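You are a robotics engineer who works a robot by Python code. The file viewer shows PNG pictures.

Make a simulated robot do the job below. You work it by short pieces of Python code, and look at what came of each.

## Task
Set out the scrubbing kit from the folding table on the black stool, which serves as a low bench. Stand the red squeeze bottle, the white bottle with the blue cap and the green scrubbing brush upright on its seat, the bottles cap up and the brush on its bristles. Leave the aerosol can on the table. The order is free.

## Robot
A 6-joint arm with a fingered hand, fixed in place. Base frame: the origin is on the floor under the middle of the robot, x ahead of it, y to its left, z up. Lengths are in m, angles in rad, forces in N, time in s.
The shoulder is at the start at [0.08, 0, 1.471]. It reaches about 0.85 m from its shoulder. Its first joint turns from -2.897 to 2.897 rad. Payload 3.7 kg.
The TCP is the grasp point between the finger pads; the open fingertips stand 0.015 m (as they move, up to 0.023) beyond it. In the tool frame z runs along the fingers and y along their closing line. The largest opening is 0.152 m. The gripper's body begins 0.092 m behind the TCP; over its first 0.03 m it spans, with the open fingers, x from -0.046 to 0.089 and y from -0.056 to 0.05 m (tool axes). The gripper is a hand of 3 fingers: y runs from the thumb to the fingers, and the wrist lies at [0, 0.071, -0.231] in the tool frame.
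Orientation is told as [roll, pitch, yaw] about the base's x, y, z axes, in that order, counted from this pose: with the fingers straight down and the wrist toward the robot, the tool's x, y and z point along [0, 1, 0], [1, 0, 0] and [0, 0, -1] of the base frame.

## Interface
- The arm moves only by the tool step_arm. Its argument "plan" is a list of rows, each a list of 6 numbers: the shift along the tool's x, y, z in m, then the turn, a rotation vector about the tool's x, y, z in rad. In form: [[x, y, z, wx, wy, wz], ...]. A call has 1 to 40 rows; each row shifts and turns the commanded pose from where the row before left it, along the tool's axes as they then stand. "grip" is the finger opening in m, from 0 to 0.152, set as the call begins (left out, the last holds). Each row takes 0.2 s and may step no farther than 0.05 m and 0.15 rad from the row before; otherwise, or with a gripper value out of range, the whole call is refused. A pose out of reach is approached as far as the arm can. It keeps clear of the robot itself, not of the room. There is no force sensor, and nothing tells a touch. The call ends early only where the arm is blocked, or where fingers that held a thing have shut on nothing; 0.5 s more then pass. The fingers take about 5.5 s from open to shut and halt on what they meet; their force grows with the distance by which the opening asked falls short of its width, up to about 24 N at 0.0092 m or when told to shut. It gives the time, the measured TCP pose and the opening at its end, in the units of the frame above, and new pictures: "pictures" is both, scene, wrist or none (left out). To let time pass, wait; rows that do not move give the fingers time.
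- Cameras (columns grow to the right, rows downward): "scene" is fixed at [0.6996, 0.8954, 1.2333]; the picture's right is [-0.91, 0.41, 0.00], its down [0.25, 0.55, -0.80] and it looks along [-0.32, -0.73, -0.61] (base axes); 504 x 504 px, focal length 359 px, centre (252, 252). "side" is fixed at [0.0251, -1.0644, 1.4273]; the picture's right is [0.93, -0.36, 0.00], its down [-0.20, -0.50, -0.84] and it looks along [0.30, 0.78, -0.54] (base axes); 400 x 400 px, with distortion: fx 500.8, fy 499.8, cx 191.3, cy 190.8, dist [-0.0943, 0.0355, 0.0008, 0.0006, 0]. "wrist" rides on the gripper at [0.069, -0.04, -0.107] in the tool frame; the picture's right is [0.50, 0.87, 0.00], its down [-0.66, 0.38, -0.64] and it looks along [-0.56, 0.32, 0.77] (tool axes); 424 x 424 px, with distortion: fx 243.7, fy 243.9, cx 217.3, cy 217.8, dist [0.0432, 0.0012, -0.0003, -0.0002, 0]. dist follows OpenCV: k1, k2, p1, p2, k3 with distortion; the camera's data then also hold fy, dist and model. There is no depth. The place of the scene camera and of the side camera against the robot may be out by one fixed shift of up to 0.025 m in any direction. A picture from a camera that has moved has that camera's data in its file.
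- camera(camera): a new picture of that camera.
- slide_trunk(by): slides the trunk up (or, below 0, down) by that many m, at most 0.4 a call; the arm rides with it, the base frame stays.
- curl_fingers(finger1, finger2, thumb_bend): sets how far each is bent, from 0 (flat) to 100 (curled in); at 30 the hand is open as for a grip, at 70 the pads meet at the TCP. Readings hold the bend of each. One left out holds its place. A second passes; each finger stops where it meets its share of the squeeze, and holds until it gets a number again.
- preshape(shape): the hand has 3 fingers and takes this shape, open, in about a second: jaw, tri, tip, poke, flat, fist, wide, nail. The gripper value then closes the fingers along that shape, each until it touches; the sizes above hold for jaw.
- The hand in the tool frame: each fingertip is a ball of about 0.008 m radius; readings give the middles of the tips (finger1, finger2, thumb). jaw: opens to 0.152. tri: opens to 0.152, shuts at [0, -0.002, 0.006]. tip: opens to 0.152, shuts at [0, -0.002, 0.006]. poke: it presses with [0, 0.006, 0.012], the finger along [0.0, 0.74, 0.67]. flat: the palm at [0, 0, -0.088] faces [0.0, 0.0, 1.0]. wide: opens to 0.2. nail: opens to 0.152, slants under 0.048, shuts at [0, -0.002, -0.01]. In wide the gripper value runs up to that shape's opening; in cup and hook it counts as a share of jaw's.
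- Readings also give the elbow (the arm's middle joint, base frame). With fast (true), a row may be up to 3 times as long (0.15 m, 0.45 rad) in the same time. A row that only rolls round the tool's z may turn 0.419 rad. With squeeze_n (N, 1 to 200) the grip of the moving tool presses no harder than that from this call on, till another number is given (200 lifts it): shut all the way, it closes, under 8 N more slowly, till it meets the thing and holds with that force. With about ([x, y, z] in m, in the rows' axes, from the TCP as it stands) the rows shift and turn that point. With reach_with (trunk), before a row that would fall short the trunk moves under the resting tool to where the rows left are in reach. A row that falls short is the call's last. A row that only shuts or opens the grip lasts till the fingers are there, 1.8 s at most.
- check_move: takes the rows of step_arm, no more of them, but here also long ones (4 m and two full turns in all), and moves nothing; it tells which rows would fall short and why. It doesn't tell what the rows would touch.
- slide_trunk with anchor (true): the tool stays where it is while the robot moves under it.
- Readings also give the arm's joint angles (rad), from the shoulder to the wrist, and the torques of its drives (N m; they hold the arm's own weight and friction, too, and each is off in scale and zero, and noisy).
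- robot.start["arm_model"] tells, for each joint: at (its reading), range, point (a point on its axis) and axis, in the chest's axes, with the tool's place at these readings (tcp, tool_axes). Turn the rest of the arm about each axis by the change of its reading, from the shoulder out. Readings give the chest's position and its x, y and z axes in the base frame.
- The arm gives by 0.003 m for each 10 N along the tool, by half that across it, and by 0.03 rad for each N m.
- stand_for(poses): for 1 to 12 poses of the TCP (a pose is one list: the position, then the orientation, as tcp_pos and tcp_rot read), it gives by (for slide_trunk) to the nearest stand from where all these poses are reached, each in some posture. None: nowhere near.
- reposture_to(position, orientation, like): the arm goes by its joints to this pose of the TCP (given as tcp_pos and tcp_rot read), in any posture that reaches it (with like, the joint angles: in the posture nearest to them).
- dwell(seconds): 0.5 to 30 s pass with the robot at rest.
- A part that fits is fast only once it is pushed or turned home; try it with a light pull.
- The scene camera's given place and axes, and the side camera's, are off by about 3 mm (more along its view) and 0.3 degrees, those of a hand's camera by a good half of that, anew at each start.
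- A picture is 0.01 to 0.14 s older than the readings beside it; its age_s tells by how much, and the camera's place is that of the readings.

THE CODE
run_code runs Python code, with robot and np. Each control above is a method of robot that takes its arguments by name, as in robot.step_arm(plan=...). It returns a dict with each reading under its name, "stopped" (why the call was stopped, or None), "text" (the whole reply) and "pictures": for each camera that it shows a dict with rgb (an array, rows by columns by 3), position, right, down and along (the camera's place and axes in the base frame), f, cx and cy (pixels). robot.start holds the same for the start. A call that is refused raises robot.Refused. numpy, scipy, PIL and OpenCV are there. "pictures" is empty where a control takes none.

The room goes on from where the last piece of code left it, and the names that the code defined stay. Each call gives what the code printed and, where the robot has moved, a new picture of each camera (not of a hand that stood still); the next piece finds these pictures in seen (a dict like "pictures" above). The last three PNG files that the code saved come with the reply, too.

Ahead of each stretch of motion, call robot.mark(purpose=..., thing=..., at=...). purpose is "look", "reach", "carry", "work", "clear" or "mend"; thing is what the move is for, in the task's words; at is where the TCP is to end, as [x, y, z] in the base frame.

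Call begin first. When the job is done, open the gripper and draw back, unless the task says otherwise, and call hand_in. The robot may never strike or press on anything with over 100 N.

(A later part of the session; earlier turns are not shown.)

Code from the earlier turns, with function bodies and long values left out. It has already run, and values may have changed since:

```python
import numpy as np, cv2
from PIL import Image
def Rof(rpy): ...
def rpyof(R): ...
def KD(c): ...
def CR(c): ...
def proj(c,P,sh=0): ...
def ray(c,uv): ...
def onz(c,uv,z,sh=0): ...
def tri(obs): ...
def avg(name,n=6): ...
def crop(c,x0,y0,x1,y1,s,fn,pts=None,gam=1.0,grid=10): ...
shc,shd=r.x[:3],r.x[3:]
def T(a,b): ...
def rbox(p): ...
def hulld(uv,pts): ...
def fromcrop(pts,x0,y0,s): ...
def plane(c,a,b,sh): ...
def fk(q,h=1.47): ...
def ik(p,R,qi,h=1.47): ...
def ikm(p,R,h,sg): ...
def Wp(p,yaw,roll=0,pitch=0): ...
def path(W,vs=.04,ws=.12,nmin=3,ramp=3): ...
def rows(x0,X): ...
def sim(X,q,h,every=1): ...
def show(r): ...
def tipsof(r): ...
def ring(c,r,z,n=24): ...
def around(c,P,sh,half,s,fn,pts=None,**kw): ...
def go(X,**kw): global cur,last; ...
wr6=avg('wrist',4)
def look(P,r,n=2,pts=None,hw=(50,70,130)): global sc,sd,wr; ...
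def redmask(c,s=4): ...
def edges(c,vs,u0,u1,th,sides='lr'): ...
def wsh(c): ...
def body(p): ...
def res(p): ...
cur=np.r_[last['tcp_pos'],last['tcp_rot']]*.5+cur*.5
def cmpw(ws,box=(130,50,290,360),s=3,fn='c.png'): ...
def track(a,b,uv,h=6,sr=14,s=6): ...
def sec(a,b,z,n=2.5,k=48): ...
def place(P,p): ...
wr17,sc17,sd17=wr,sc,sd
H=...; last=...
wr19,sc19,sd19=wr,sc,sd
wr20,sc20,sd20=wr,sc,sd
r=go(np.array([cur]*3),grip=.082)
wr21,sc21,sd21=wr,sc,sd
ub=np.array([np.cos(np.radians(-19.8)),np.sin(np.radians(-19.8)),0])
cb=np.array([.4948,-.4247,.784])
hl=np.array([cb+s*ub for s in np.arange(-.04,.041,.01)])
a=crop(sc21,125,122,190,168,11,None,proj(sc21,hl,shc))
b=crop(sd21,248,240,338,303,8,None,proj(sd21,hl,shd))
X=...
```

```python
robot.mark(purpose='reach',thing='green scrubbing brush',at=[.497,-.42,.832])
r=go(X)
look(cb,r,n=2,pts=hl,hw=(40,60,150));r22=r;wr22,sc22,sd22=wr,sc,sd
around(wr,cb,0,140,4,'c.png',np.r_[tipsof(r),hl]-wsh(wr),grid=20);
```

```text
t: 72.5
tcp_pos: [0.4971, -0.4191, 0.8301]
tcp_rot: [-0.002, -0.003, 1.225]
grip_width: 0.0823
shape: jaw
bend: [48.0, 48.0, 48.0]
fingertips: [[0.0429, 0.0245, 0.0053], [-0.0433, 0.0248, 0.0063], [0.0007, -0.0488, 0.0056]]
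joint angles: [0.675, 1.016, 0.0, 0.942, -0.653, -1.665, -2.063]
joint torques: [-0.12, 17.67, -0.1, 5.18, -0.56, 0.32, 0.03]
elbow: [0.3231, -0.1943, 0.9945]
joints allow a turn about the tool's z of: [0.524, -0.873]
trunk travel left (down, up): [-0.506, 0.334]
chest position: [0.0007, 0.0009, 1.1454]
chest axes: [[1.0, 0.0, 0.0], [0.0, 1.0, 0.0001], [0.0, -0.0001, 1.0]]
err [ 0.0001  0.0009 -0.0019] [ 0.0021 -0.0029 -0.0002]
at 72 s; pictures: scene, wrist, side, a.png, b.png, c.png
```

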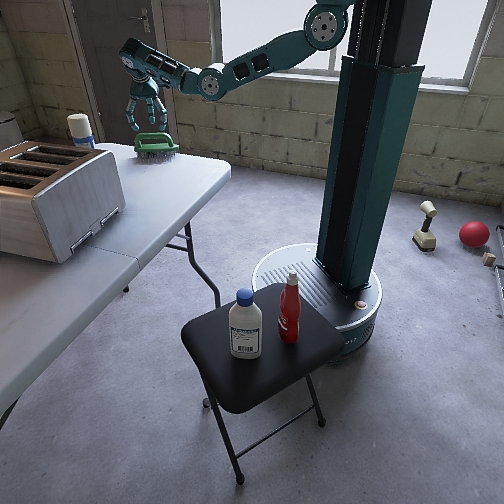

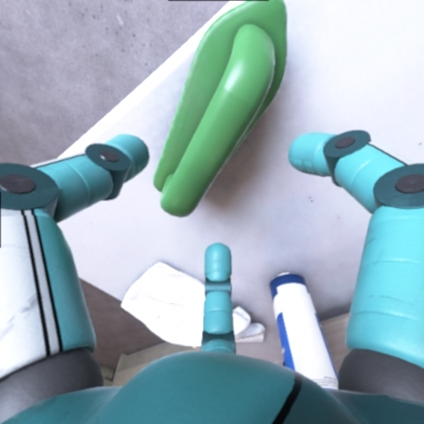

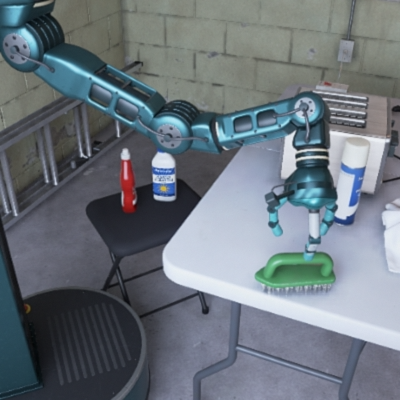

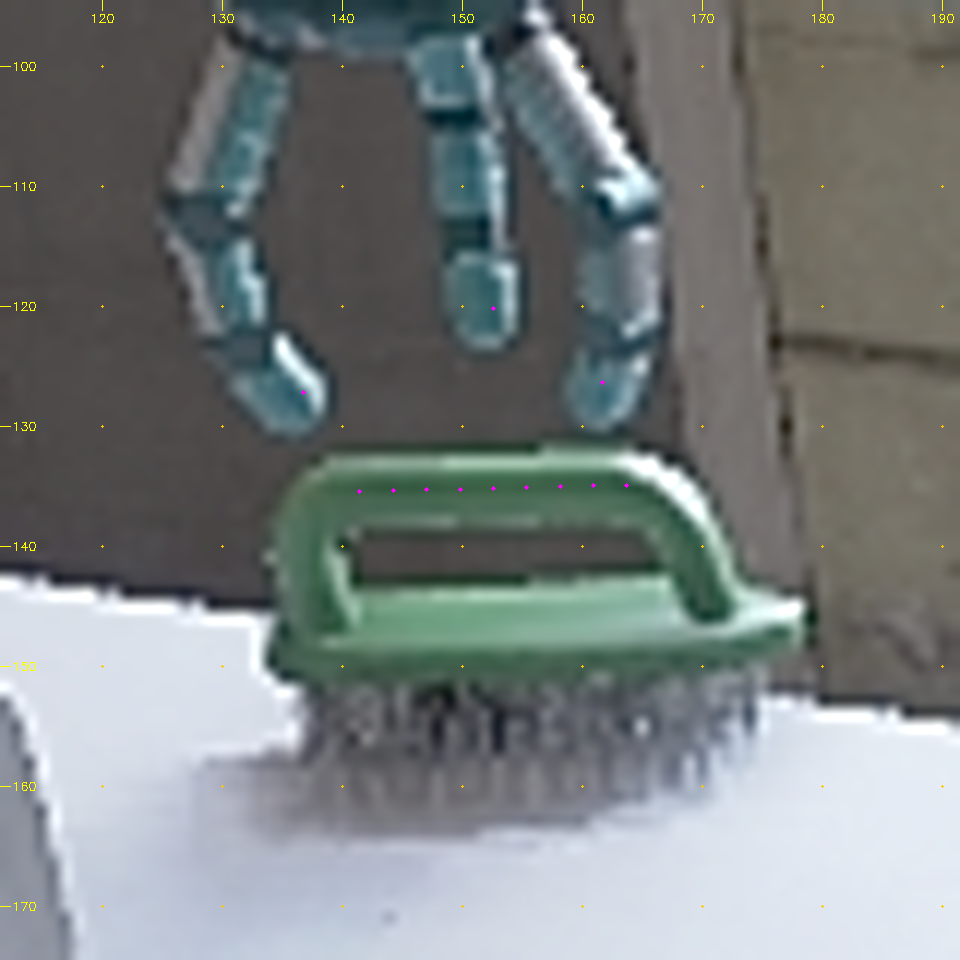

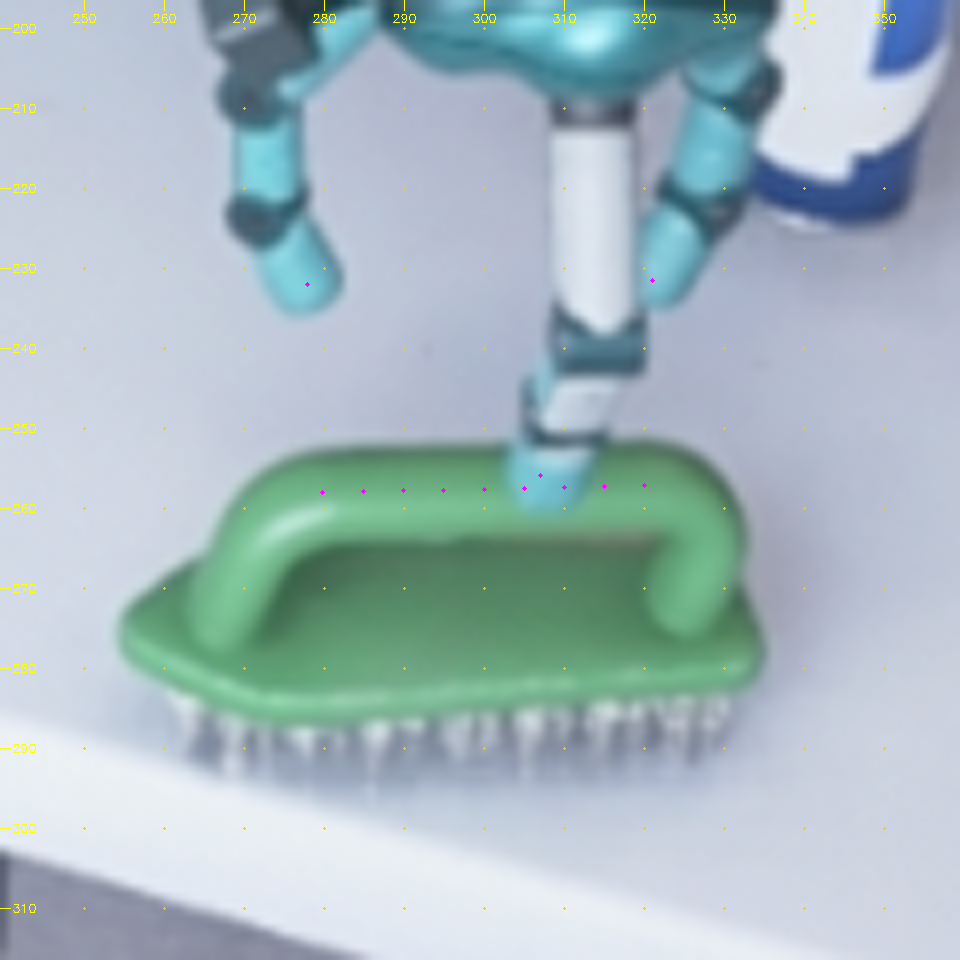

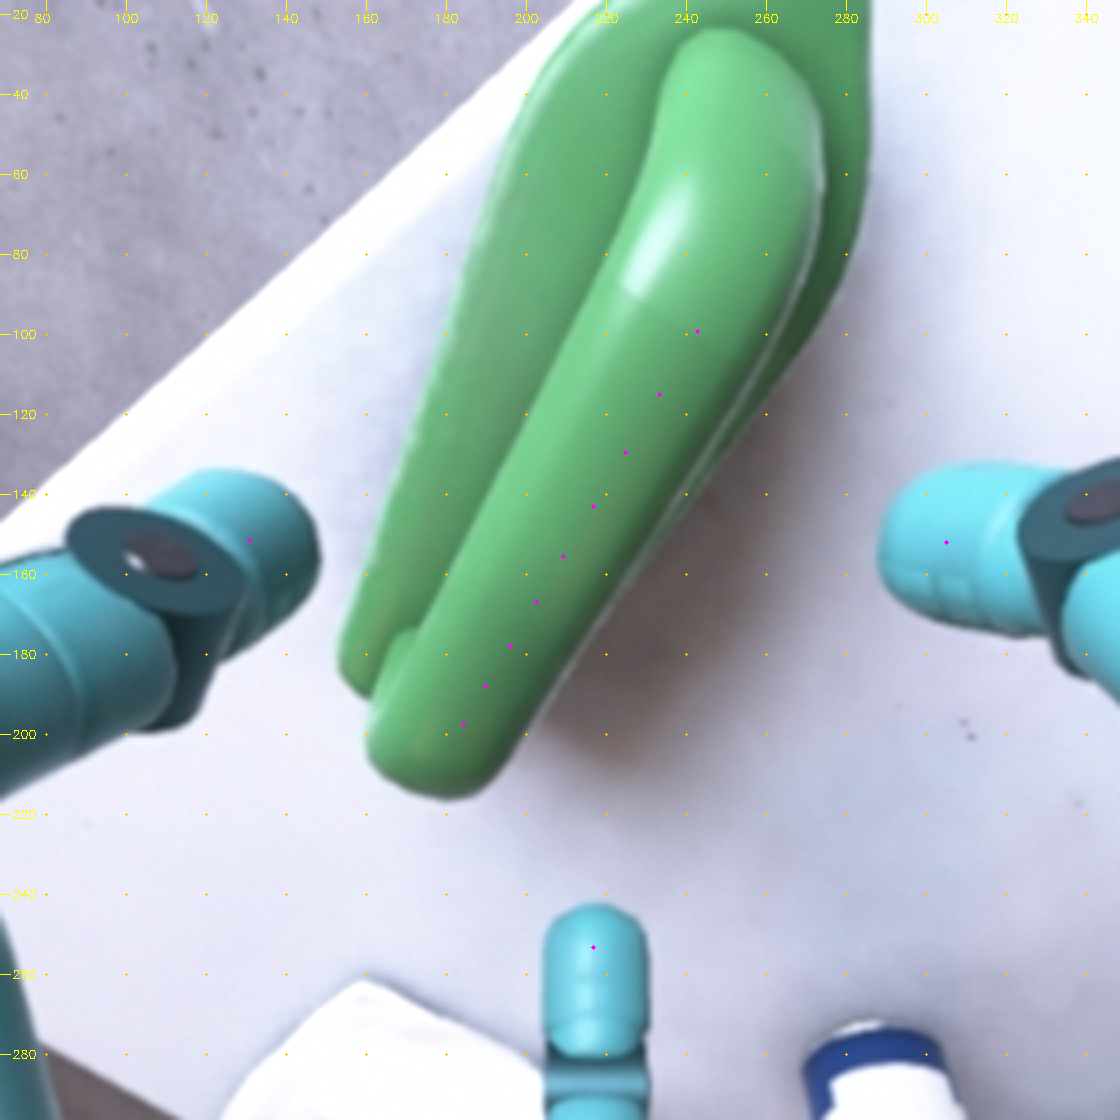

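```python
vb=np.array([-ub[1],ub[0],0])
ed=[[ (onz(wr22,uv,.784,wsh(wr22))-cb)@np.c_[ub,vb] for uv in E_] for E_ in ([(209.5,100),(196,128),(180,160)],[(254,116),(237,141),(210,185)])];print(np.array(ed))
off=np.mean([e[1] for E_ in ed for e in E_]);wid=np.mean([e[1] for e in ed[1]])-np.mean([e[1] for e in ed[0]]);print(off,wid)
assert abs(off)<.005 and .02<wid<.034
rr_=(wid+.016)/1.5
P=cb-.003*ub+(off+rr_/4)*vb;P[2]=.7875
G=Wp(P,70.2);print(G,2*rr_-.016)
robot.mark(purpose='reach',thing='green scrubbing brush',at=list(G[:3]))
r=go(path([cur,G],vs=.02,ramp=2),grip=.064)
look(cb,r,n=1,pts=hl,hw=(40,60,150));r23=r;wr23,sc23,sd23=wr,sc,sd
```

```text
[[[-0.0301 -0.0165]
  [-0.0119 -0.0161]
  [ 0.0128 -0.0158]]

 [[-0.0357  0.011 ]
  [-0.0177  0.0106]
  [ 0.0201  0.0115]]]
-0.0025396597209228146 0.027131320134574193
[ 0.4936 -0.4193  0.7875  0.      0.      1.2252] 0.04150842684609892
t: 73.6
tcp_pos: [0.4948, -0.4183, 0.7877]
tcp_rot: [-0.002, -0.004, 1.225]
grip_width: 0.0621
shape: jaw
bend: [54.0, 54.0, 54.0]
fingertips: [[0.0326, 0.0198, 0.0061], [-0.0341, 0.0189, 0.0065], [0.0001, -0.0381, 0.006]]
joint angles: [0.679, 0.967, 0.0, 0.88, -0.648, -1.578, -1.998]
joint torques: [0.03, 17.84, -0.14, 4.97, -0.66, 0.29, 0.04]
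elbow: [0.3131, -0.1879, 0.9805]
joints allow a turn about the tool's z of: [0.349, -0.873]
trunk travel left (down, up): [-0.506, 0.334]
chest position: [0.0008, 0.0009, 1.1454]
chest axes: [[1.0, 0.0, -0.0001], [0.0, 1.0, 0.0001], [0.0001, -0.0001, 1.0]]
err [0.0012 0.001  0.0002] [ 0.0031 -0.0032 -0.0002]
at 74 s; pictures: scene, wrist, side, a.png, b.png, c.png
```

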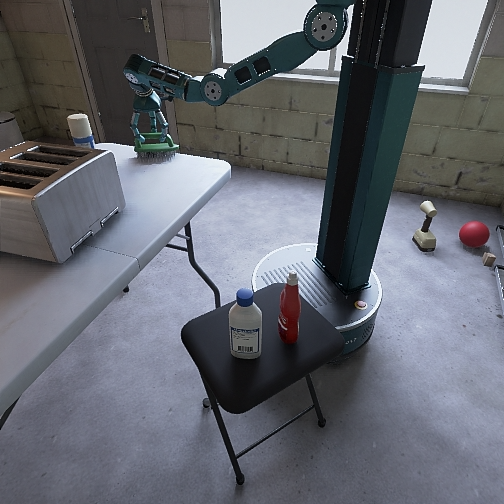

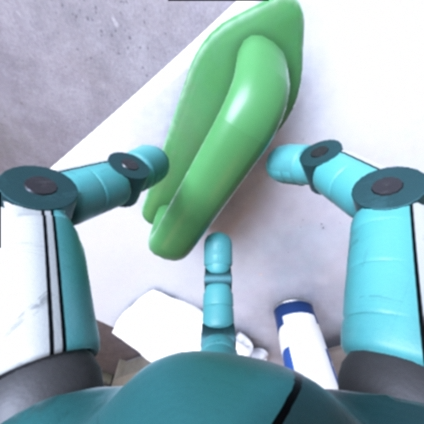

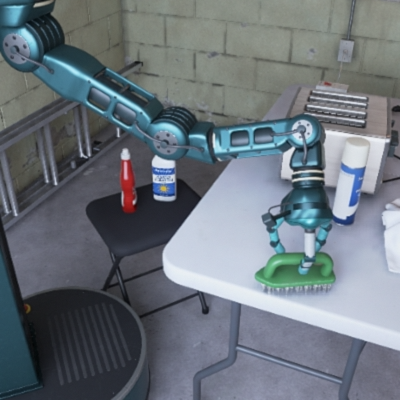

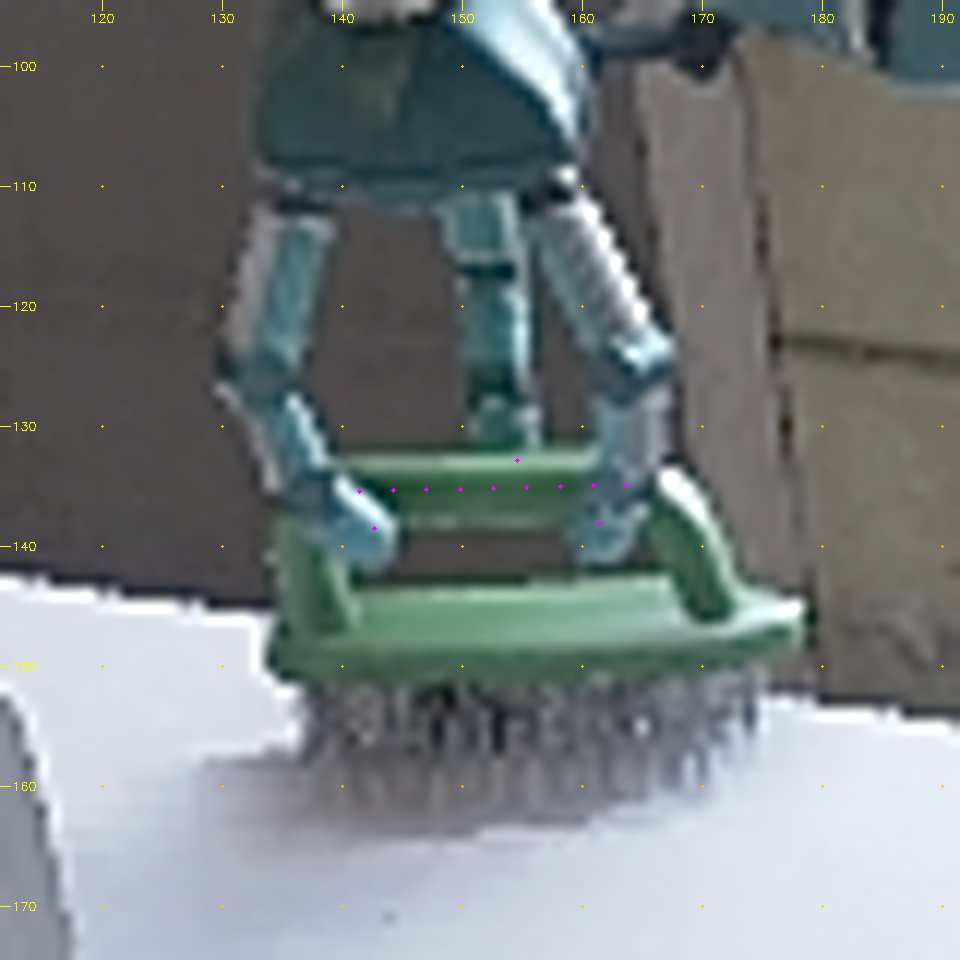

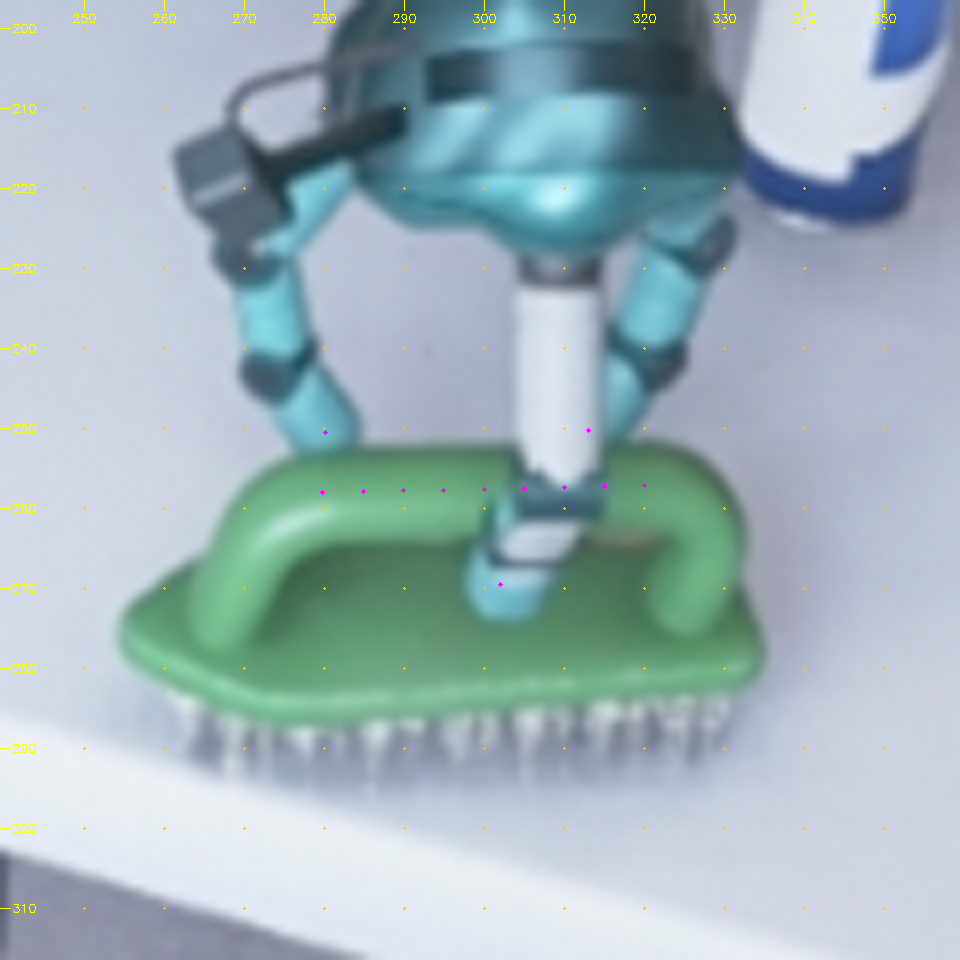

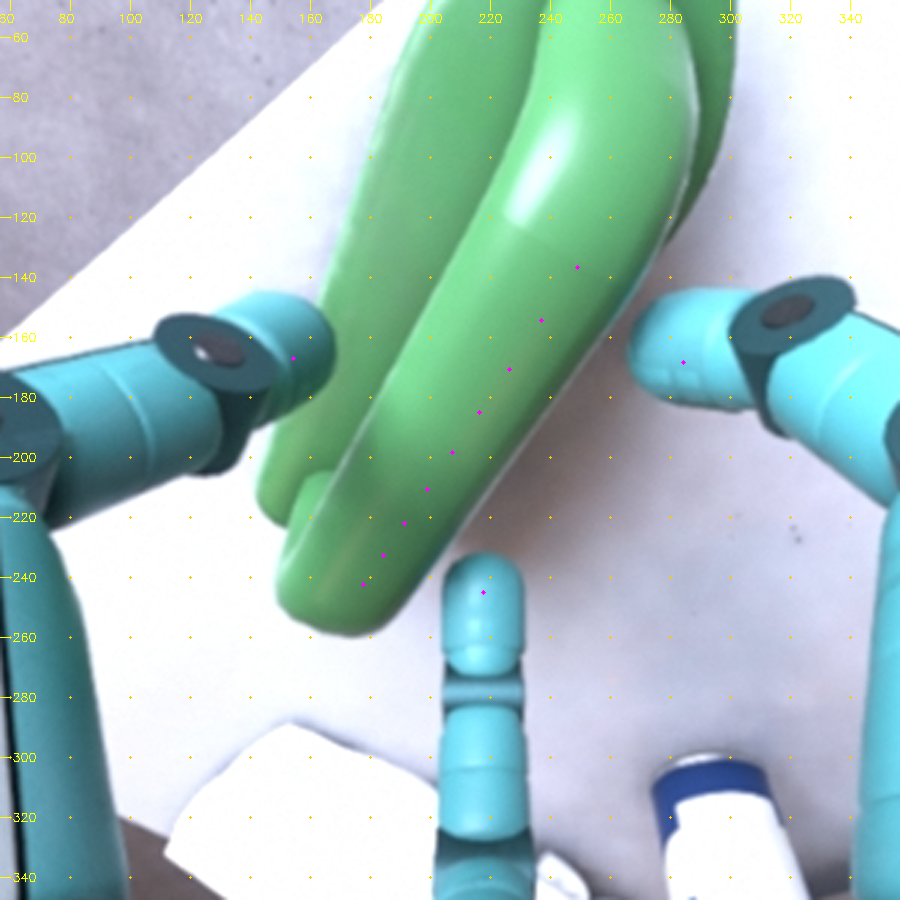

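```python
r=go(np.array([cur]*3),grip=.028,squeeze_n=10)
look(cb,r,n=1,pts=hl,hw=(40,60,150));r24=r;wr24,sc24,sd24=wr,sc,sd
```

```text
t: 75.3
tcp_pos: [0.4949, -0.4187, 0.7878]
tcp_rot: [-0.004, -0.003, 1.226]
grip_width: 0.0372
shape: jaw
bend: [64.0, 64.0, 60.0]
fingertips: [[0.0177, 0.0105, 0.0049], [-0.0177, 0.011, 0.0034], [-0.0004, -0.0266, 0.0058]]
joint angles: [0.679, 0.969, 0.0, 0.88, -0.648, -1.576, -1.998]
joint torques: [-0.28, 17.36, -0.1, 5.05, -0.67, 0.24, 0.02]
elbow: [0.3131, -0.1879, 0.9805]
joints allow a turn about the tool's z of: [0.349, -0.873]
trunk travel left (down, up): [-0.506, 0.334]
chest position: [0.0008, 0.0009, 1.1454]
chest axes: [[1.0, 0.0, -0.0001], [0.0, 1.0, 0.0001], [0.0001, -0.0001, 1.0]]
err [0.0013 0.0006 0.0003] [ 0.0015 -0.0048  0.0008]
at 75 s; pictures: scene, wrist, side, a.png, b.png, c.png
```

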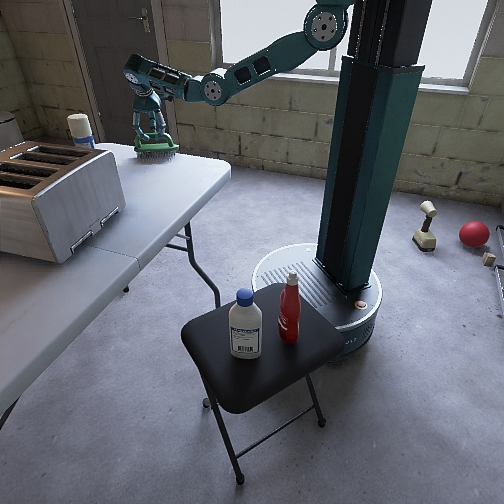

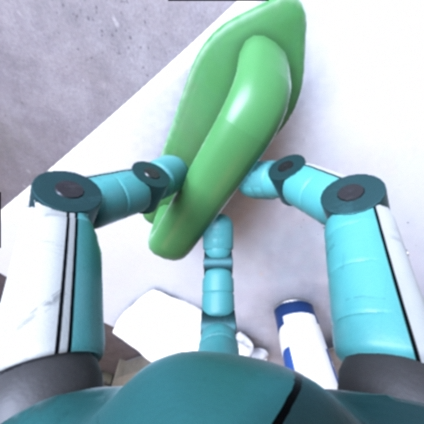

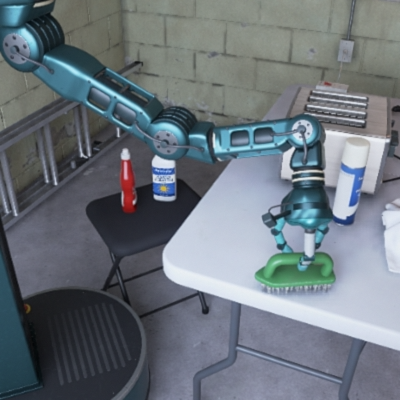

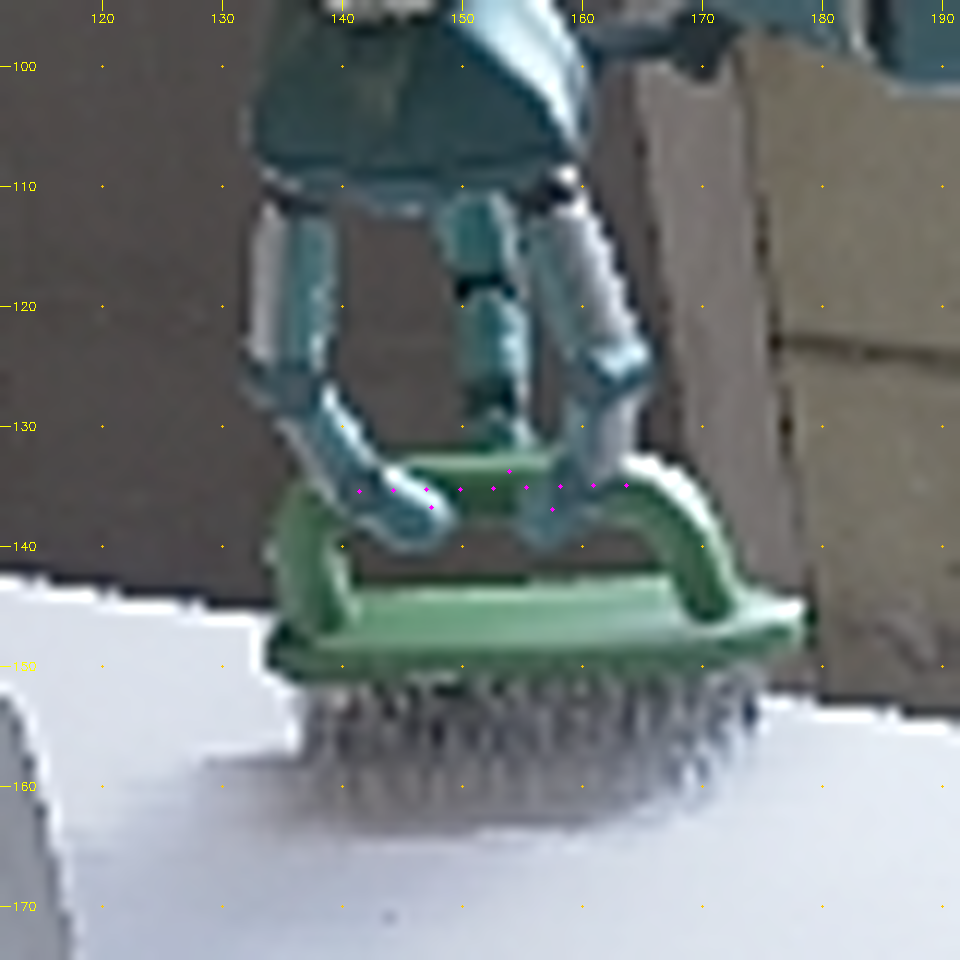

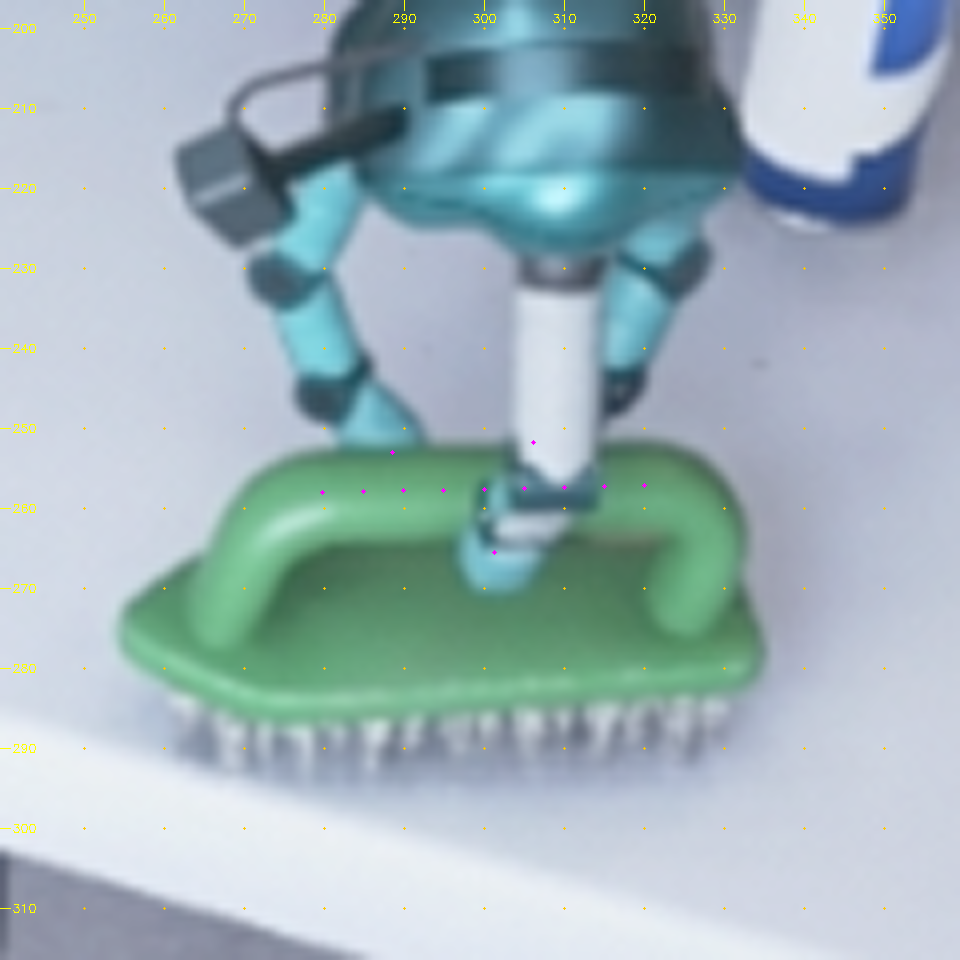

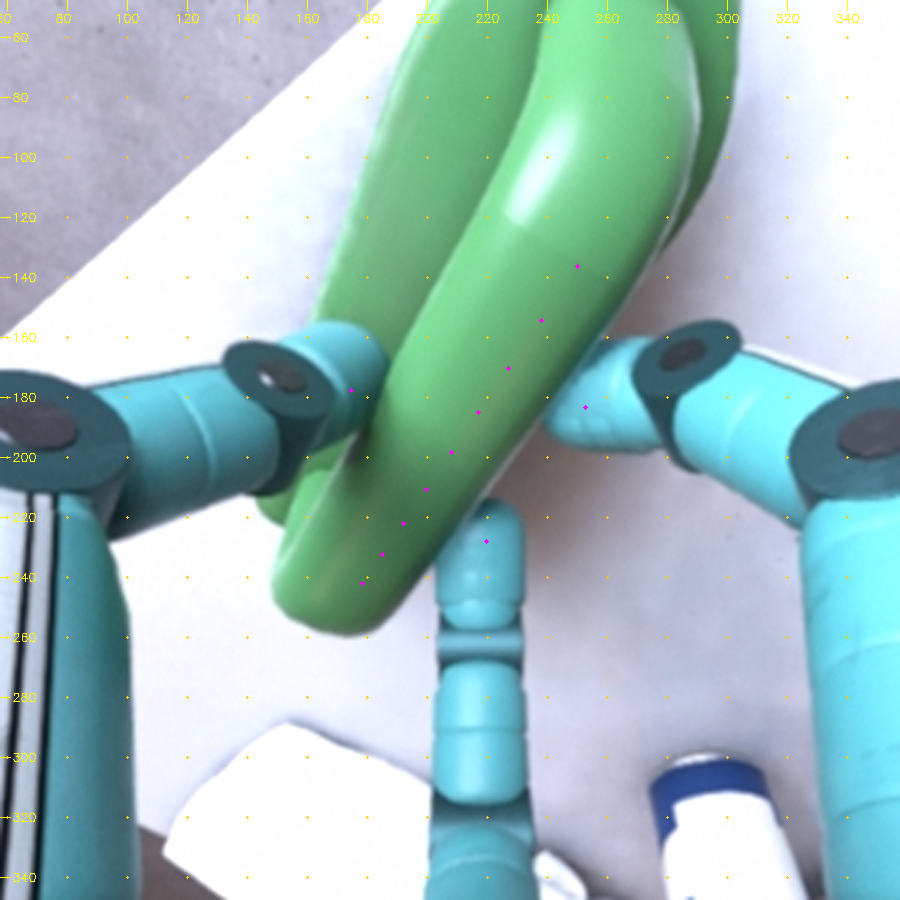

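```python
L=cur.copy();L[2]+=.025
Xl=path([cur,L],vs=.015,ramp=1,nmin=2)
Xc=path([L,Wp((.505,-.34,.828),83),Wp((.52,-.14,.825),113),Wp((.505,.05,.822),138),Wp((.47,.17,.79),146),Wp((.425,.222,.67),131),Wp((.408,.238,.556),116)],vs=.048,ws=.135,ramp=4)
sim(Xc,np.array(last['joint angles']),H)
print([(round(float((x[:2]-[.529,.034])@[-.70,.713]),3),round(float(x[2]-.078),3)) for x in Xc])
print(robot.check_move(plan=rows(cur,np.r_[Xl,Xc]))['text'])
```

```text
0 [ 0.495 -0.411  0.814] [ 0.  0. 72.] [ 0.67  0.96  0.    0.99 -0.65 -1.66 -2.07] 0.0 elbow [ 0.32 -0.19  0.98]
1 [ 0.498 -0.385  0.818] [ 0.  0. 76.] [ 0.63  0.9   0.    1.14 -0.65 -1.71 -2.15] 0.0 elbow [ 0.31 -0.17  0.96]
2 [ 0.502 -0.347  0.822] [ 0.  0. 82.] [ 0.57  0.83  0.    1.32 -0.64 -1.77 -2.24] 0.0 elbow [ 0.31 -0.15  0.94]
3 [ 0.506 -0.302  0.825] [ 0.  0. 88.] [ 0.5   0.76  0.    1.48 -0.63 -1.82 -2.33] 0.0 elbow [ 0.31 -0.12  0.92]
4 [ 0.51  -0.256  0.826] [ 0.  0. 95.] [ 0.41  0.69  0.    1.62 -0.63 -1.86 -2.4 ] 0.0 elbow [ 0.3  -0.1   0.91]
5 [ 0.512 -0.21   0.826] [  0.   0. 102.] [ 0.33  0.64  0.    1.73 -0.62 -1.9  -2.46] 0.0 elbow [ 0.3  -0.07  0.89]
6 [ 0.514 -0.164  0.825] [  0.   0. 109.] [ 0.23  0.6   0.    1.81 -0.62 -1.92 -2.5 ] 0.0 elbow [ 0.3  -0.05  0.88]
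7 [ 0.514 -0.118  0.825] [  0.   0. 115.] [ 0.13  0.57  0.    1.88 -0.62 -1.94 -2.53] 0.0 elbow [ 0.29 -0.03  0.88]
8 [ 0.513 -0.072  0.824] [  0.   0. 122.] [ 0.03  0.54  0.    1.93 -0.62 -1.96 -2.55] 0.0 elbow [ 0.29 -0.01  0.87]
9 [ 0.51  -0.026  0.822] [  0.   0. 128.] [-0.08  0.52  0.    1.97 -0.62 -1.97 -2.55] 0.0 elbow [0.28 0.02 0.87]
10 [0.504 0.02  0.819] [  0.   0. 133.] [-0.19  0.5   0.    1.98 -0.63 -1.98 -2.55] 0.0 elbow [0.27 0.04 0.86]
11 [0.497 0.065 0.813] [  0.   0. 138.] [-0.3   0.49  0.    1.98 -0.65 -1.98 -2.52] 0.0 elbow [0.26 0.06 0.86]
12 [0.486 0.108 0.802] [  0.   0. 141.] [-0.41  0.47  0.    1.96 -0.67 -1.97 -2.46] 0.0 elbow [0.25 0.07 0.86]
13 [0.472 0.147 0.781] [  0.   0. 142.] [-0.51  0.44  0.    1.92 -0.69 -1.95 -2.36] 0.0 elbow [0.23 0.09 0.85]
14 [0.457 0.176 0.749] [  0.   0. 140.] [-0.6   0.4   0.    1.84 -0.72 -1.92 -2.2 ] 0.0 elbow [0.22 0.09 0.84]
15 [0.443 0.198 0.711] [  0.   0. 136.] [-0.67  0.37  0.    1.73 -0.74 -1.89 -2.02] 0.0 elbow [0.2  0.1  0.84]
16 [0.431 0.214 0.669] [  0.   0. 131.] [-0.72  0.35  0.    1.6  -0.74 -1.86 -1.81] 0.0 elbow [0.19 0.1  0.84]
17 [0.421 0.225 0.627] [  0.   0. 125.] [-0.76  0.35  0.    1.44 -0.72 -1.82 -1.6 ] 0.0 elbow [0.19 0.1  0.84]
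18 [0.413 0.233 0.59 ] [  0.   0. 120.] [-0.78  0.37  0.    1.27 -0.69 -1.78 -1.42] 0.0 elbow [0.19 0.11 0.84]
19 [0.409 0.237 0.565] [  0.   0. 117.] [-0.79  0.39  0.    1.13 -0.67 -1.73 -1.29] 0.0 elbow [0.19 0.12 0.84]
20 [0.408 0.238 0.556] [  0.   0. 116.] [-0.79  0.4   0.    1.08 -0.66 -1.72 -1.25] 0.0 elbow [0.2  0.12 0.85]
[(-0.293, 0.736), (-0.277, 0.74), (-0.253, 0.744), (-0.224, 0.747), (-0.194, 0.748), (-0.162, 0.748), (-0.131, 0.747), (-0.098, 0.747), (-0.064, 0.746), (-0.029, 0.744), (0.007, 0.741), (0.045, 0.735), (0.083, 0.724), (0.12, 0.703), (0.152, 0.671), (0.177, 0.633), (0.197, 0.591), (0.212, 0.549), (0.223, 0.512), (0.228, 0.487), (0.23, 0.478)]
every row is in reach
fingertips at the last pose, as now bent (base frame): [[0.389, 0.239, 0.551], [0.421, 0.256, 0.551], [0.422, 0.214, 0.549]]
at 75 s; pictures: scene, wrist, side
```

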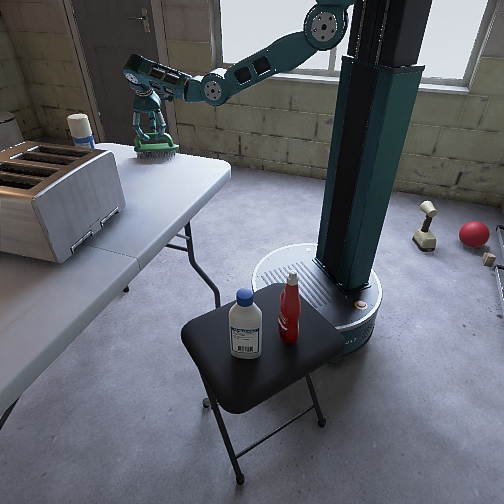

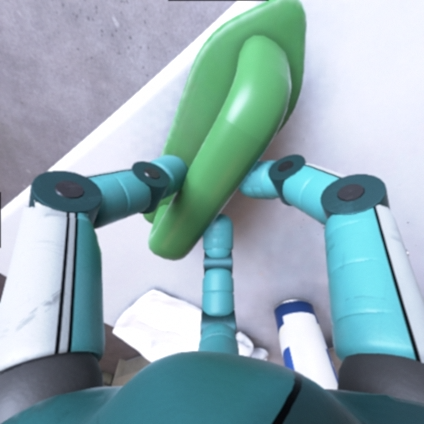

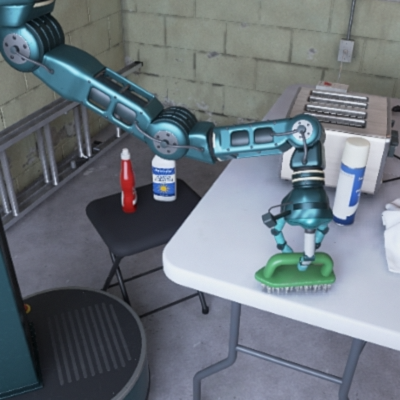

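```python
Xc=path([L,Wp((.505,-.34,.828),84),Wp((.52,-.14,.825),115),Wp((.505,.05,.82),141),Wp((.47,.17,.785),147),Wp((.425,.222,.67),131),Wp((.408,.238,.556),116)],vs=.048,ws=.135,ramp=4)
assert 'every row is in reach' in robot.check_move(plan=rows(cur,np.r_[Xl,Xc]))['text']
def gm(w): a=w['rgb'].astype(float);return (a[...,1]>a[...,0]*1.15)&(a[...,1]>a[...,2]*1.15)&(a[...,1]>40)
robot.mark(purpose='carry',thing='green scrubbing brush',at=[.408,.238,.529])
r=go(Xl,pictures='wrist');w=r['pictures']['wrist']
iou=(gm(w)&gm(wr24)).sum()/(gm(w)|gm(wr24)).sum();print(iou)
if iou>.8 and r['grip_width']>.033:
    r=go(Xc)
look(cur[:3]-[0,0,.03],r,n=1,hw=(60,55,150));r25=r;wr25,sc25,sd25=wr,sc,sd
cmpw([wr23,wr24,wr25],box=(130,0,320,280),s=3)
```

```text
t: 76.4
tcp_pos: [0.4937, -0.4192, 0.8115]
tcp_rot: [-0.002, -0.004, 1.225]
grip_width: 0.0371
shape: jaw
bend: [64.0, 64.0, 60.0]
fingertips: [[0.0183, 0.0114, 0.0039], [-0.0185, 0.0104, 0.0038], [-0.0004, -0.0266, 0.0058]]
joint angles: [0.679, 0.986, 0.0, 0.934, -0.649, -1.634, -2.042]
joint torques: [-0.32, 18.82, -0.11, 5.51, -0.71, 0.38, 0.05]
elbow: [0.3171, -0.1903, 0.9845]
joints allow a turn about the tool's z of: [0.524, -0.873]
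trunk travel left (down, up): [-0.506, 0.334]
chest position: [-0.0003, 0.0006, 1.1451]
chest axes: [[1.0, 0.0, -0.0002], [0.0, 1.0, 0.0002], [0.0002, -0.0002, 1.0]]
err [ 0.0001  0.0001 -0.001 ] [ 0.0031 -0.0032 -0.0002]
0.9820257469030848
t: 81.1
tcp_pos: [0.4097, 0.2383, 0.5531]
tcp_rot: [-0.005, 0.003, 2.025]
grip_width: 0.0382
shape: jaw
bend: [64.0, 64.0, 59.0]
fingertips: [[0.0187, 0.0115, 0.0039], [-0.0185, 0.0104, 0.0038], [0.0001, -0.0265, 0.0053]]
joint angles: [-0.792, 0.407, 0.0, 1.065, -0.663, -1.705, -1.243]
joint torques: [0.06, 11.63, -0.12, 5.23, -0.7, -0.26, -0.04]
elbow: [0.1948, 0.1195, 0.845]
joints allow a turn about the tool's z of: [4.363, -1.571]
trunk travel left (down, up): [-0.506, 0.334]
chest position: [-0.0004, 0.0011, 1.1451]
chest axes: [[1.0, 0.0, -0.0001], [0.0, 1.0, -0.0001], [0.0001, 0.0001, 1.0]]
err [ 0.0017  0.0003 -0.0029] [-0.0005 -0.0058  0.0004]
at 81 s; pictures: scene, wrist, side, a.png, b.png, c.png
```

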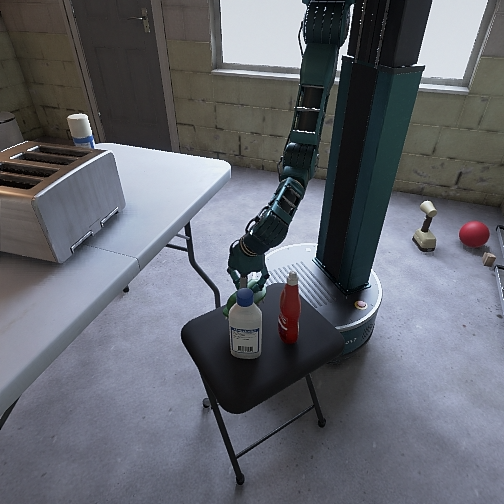

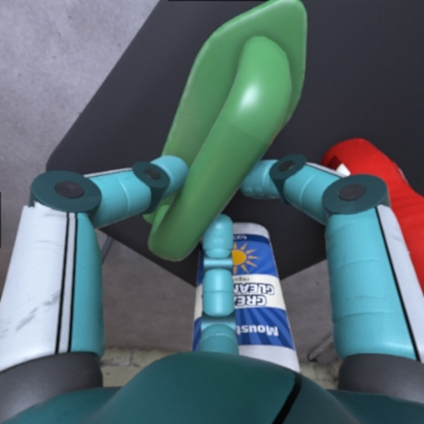

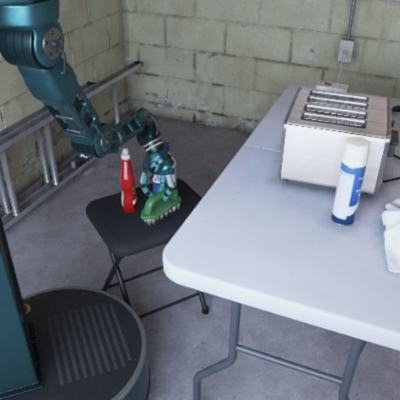

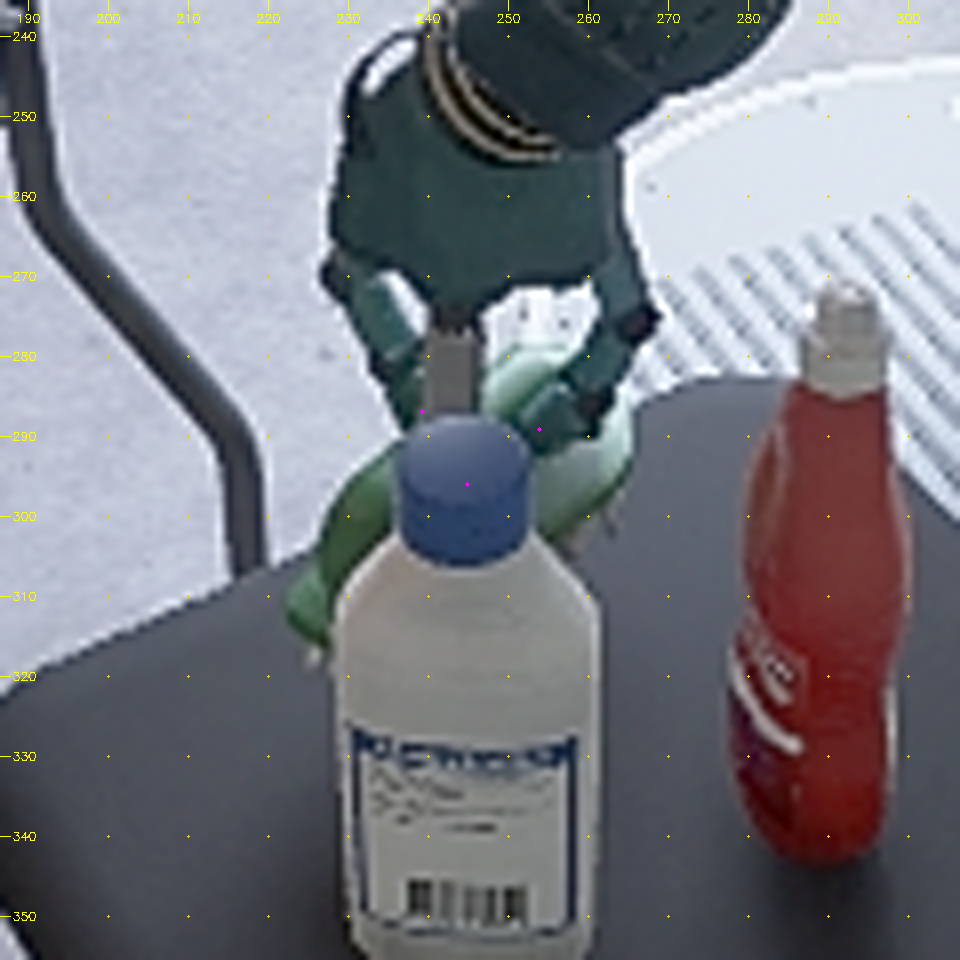

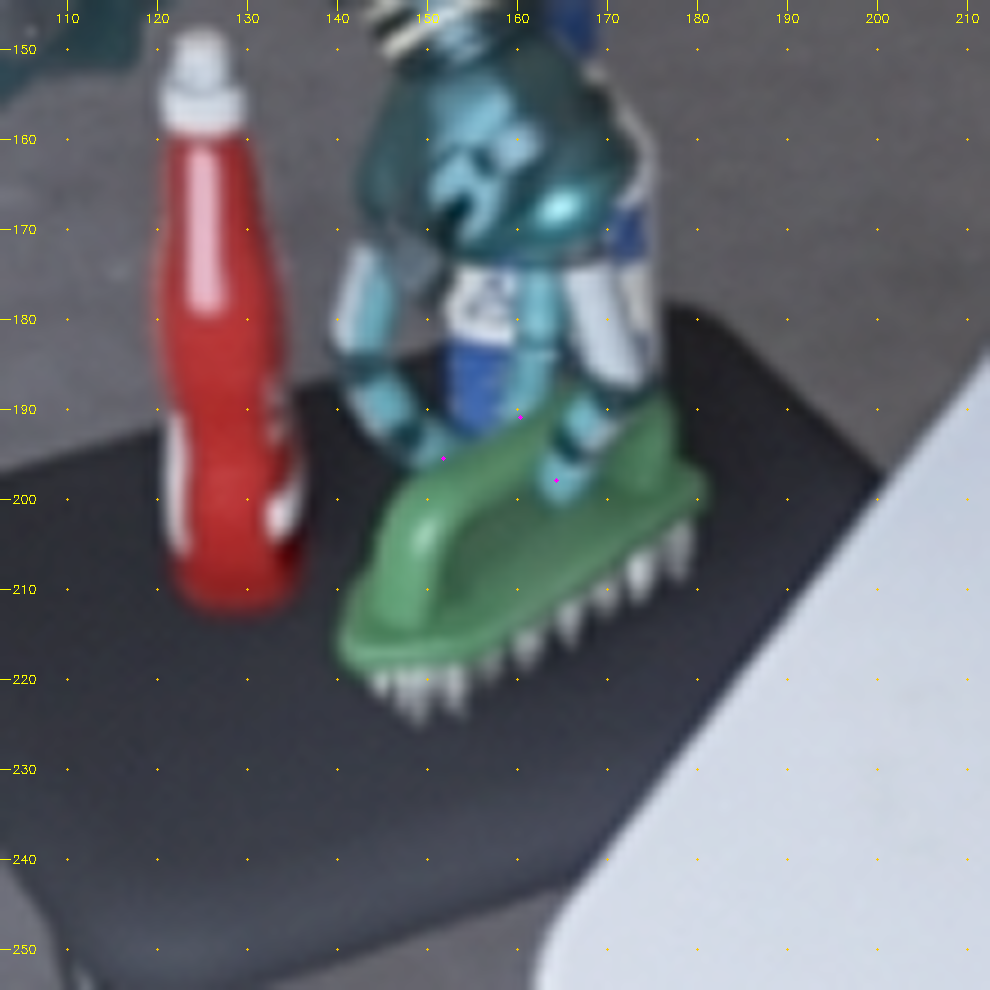

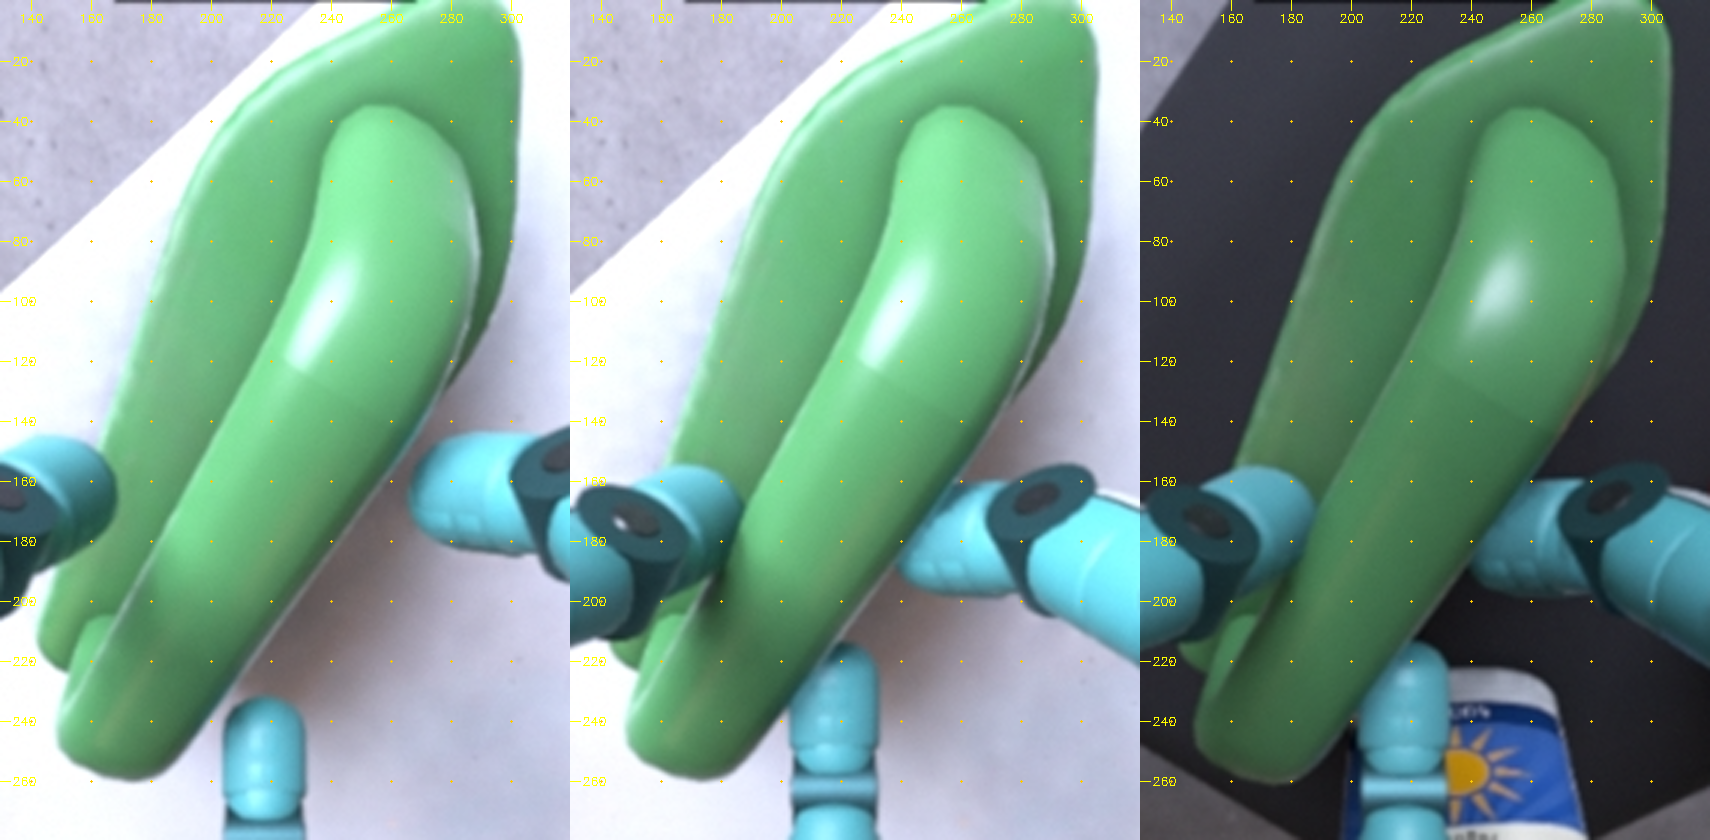

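```python
X=np.array([np.r_[cur[:2],z,cur[3:]] for z in (.551,.543,.537,.533,.5305,.529)])
r=go(X)
look(cur[:3]-[0,0,.03],r,n=1,hw=(60,45,150));r26=r;wr26,sc26,sd26=wr,sc,sd
cmpw([wr23,wr25,wr26],box=(130,0,320,280),s=3)
```

```text
t: 82.8
tcp_pos: [0.41, 0.2382, 0.5296]
tcp_rot: [-0.005, 0.003, 2.025]
grip_width: 0.038
shape: jaw
bend: [64.0, 64.0, 59.0]
fingertips: [[0.0187, 0.0115, 0.0039], [-0.0185, 0.0104, 0.0038], [0.0001, -0.0265, 0.0053]]
joint angles: [-0.792, 0.44, 0.0, 0.904, -0.656, -1.606, -1.166]
joint torques: [-0.39, 11.07, -0.1, 4.99, -0.73, -0.3, 0.0]
elbow: [0.2037, 0.1251, 0.8527]
joints allow a turn about the tool's z of: [0.873, -1.571]
trunk travel left (down, up): [-0.506, 0.334]
chest position: [-0.0004, 0.0011, 1.1451]
chest axes: [[1.0, 0.0, -0.0001], [0.0, 1.0, -0.0001], [0.0001, 0.0001, 1.0]]
err [0.002  0.0002 0.0006] [-0.0005 -0.0058  0.0004]
at 83 s; pictures: scene, wrist, side, a.png, b.png, c.png
```

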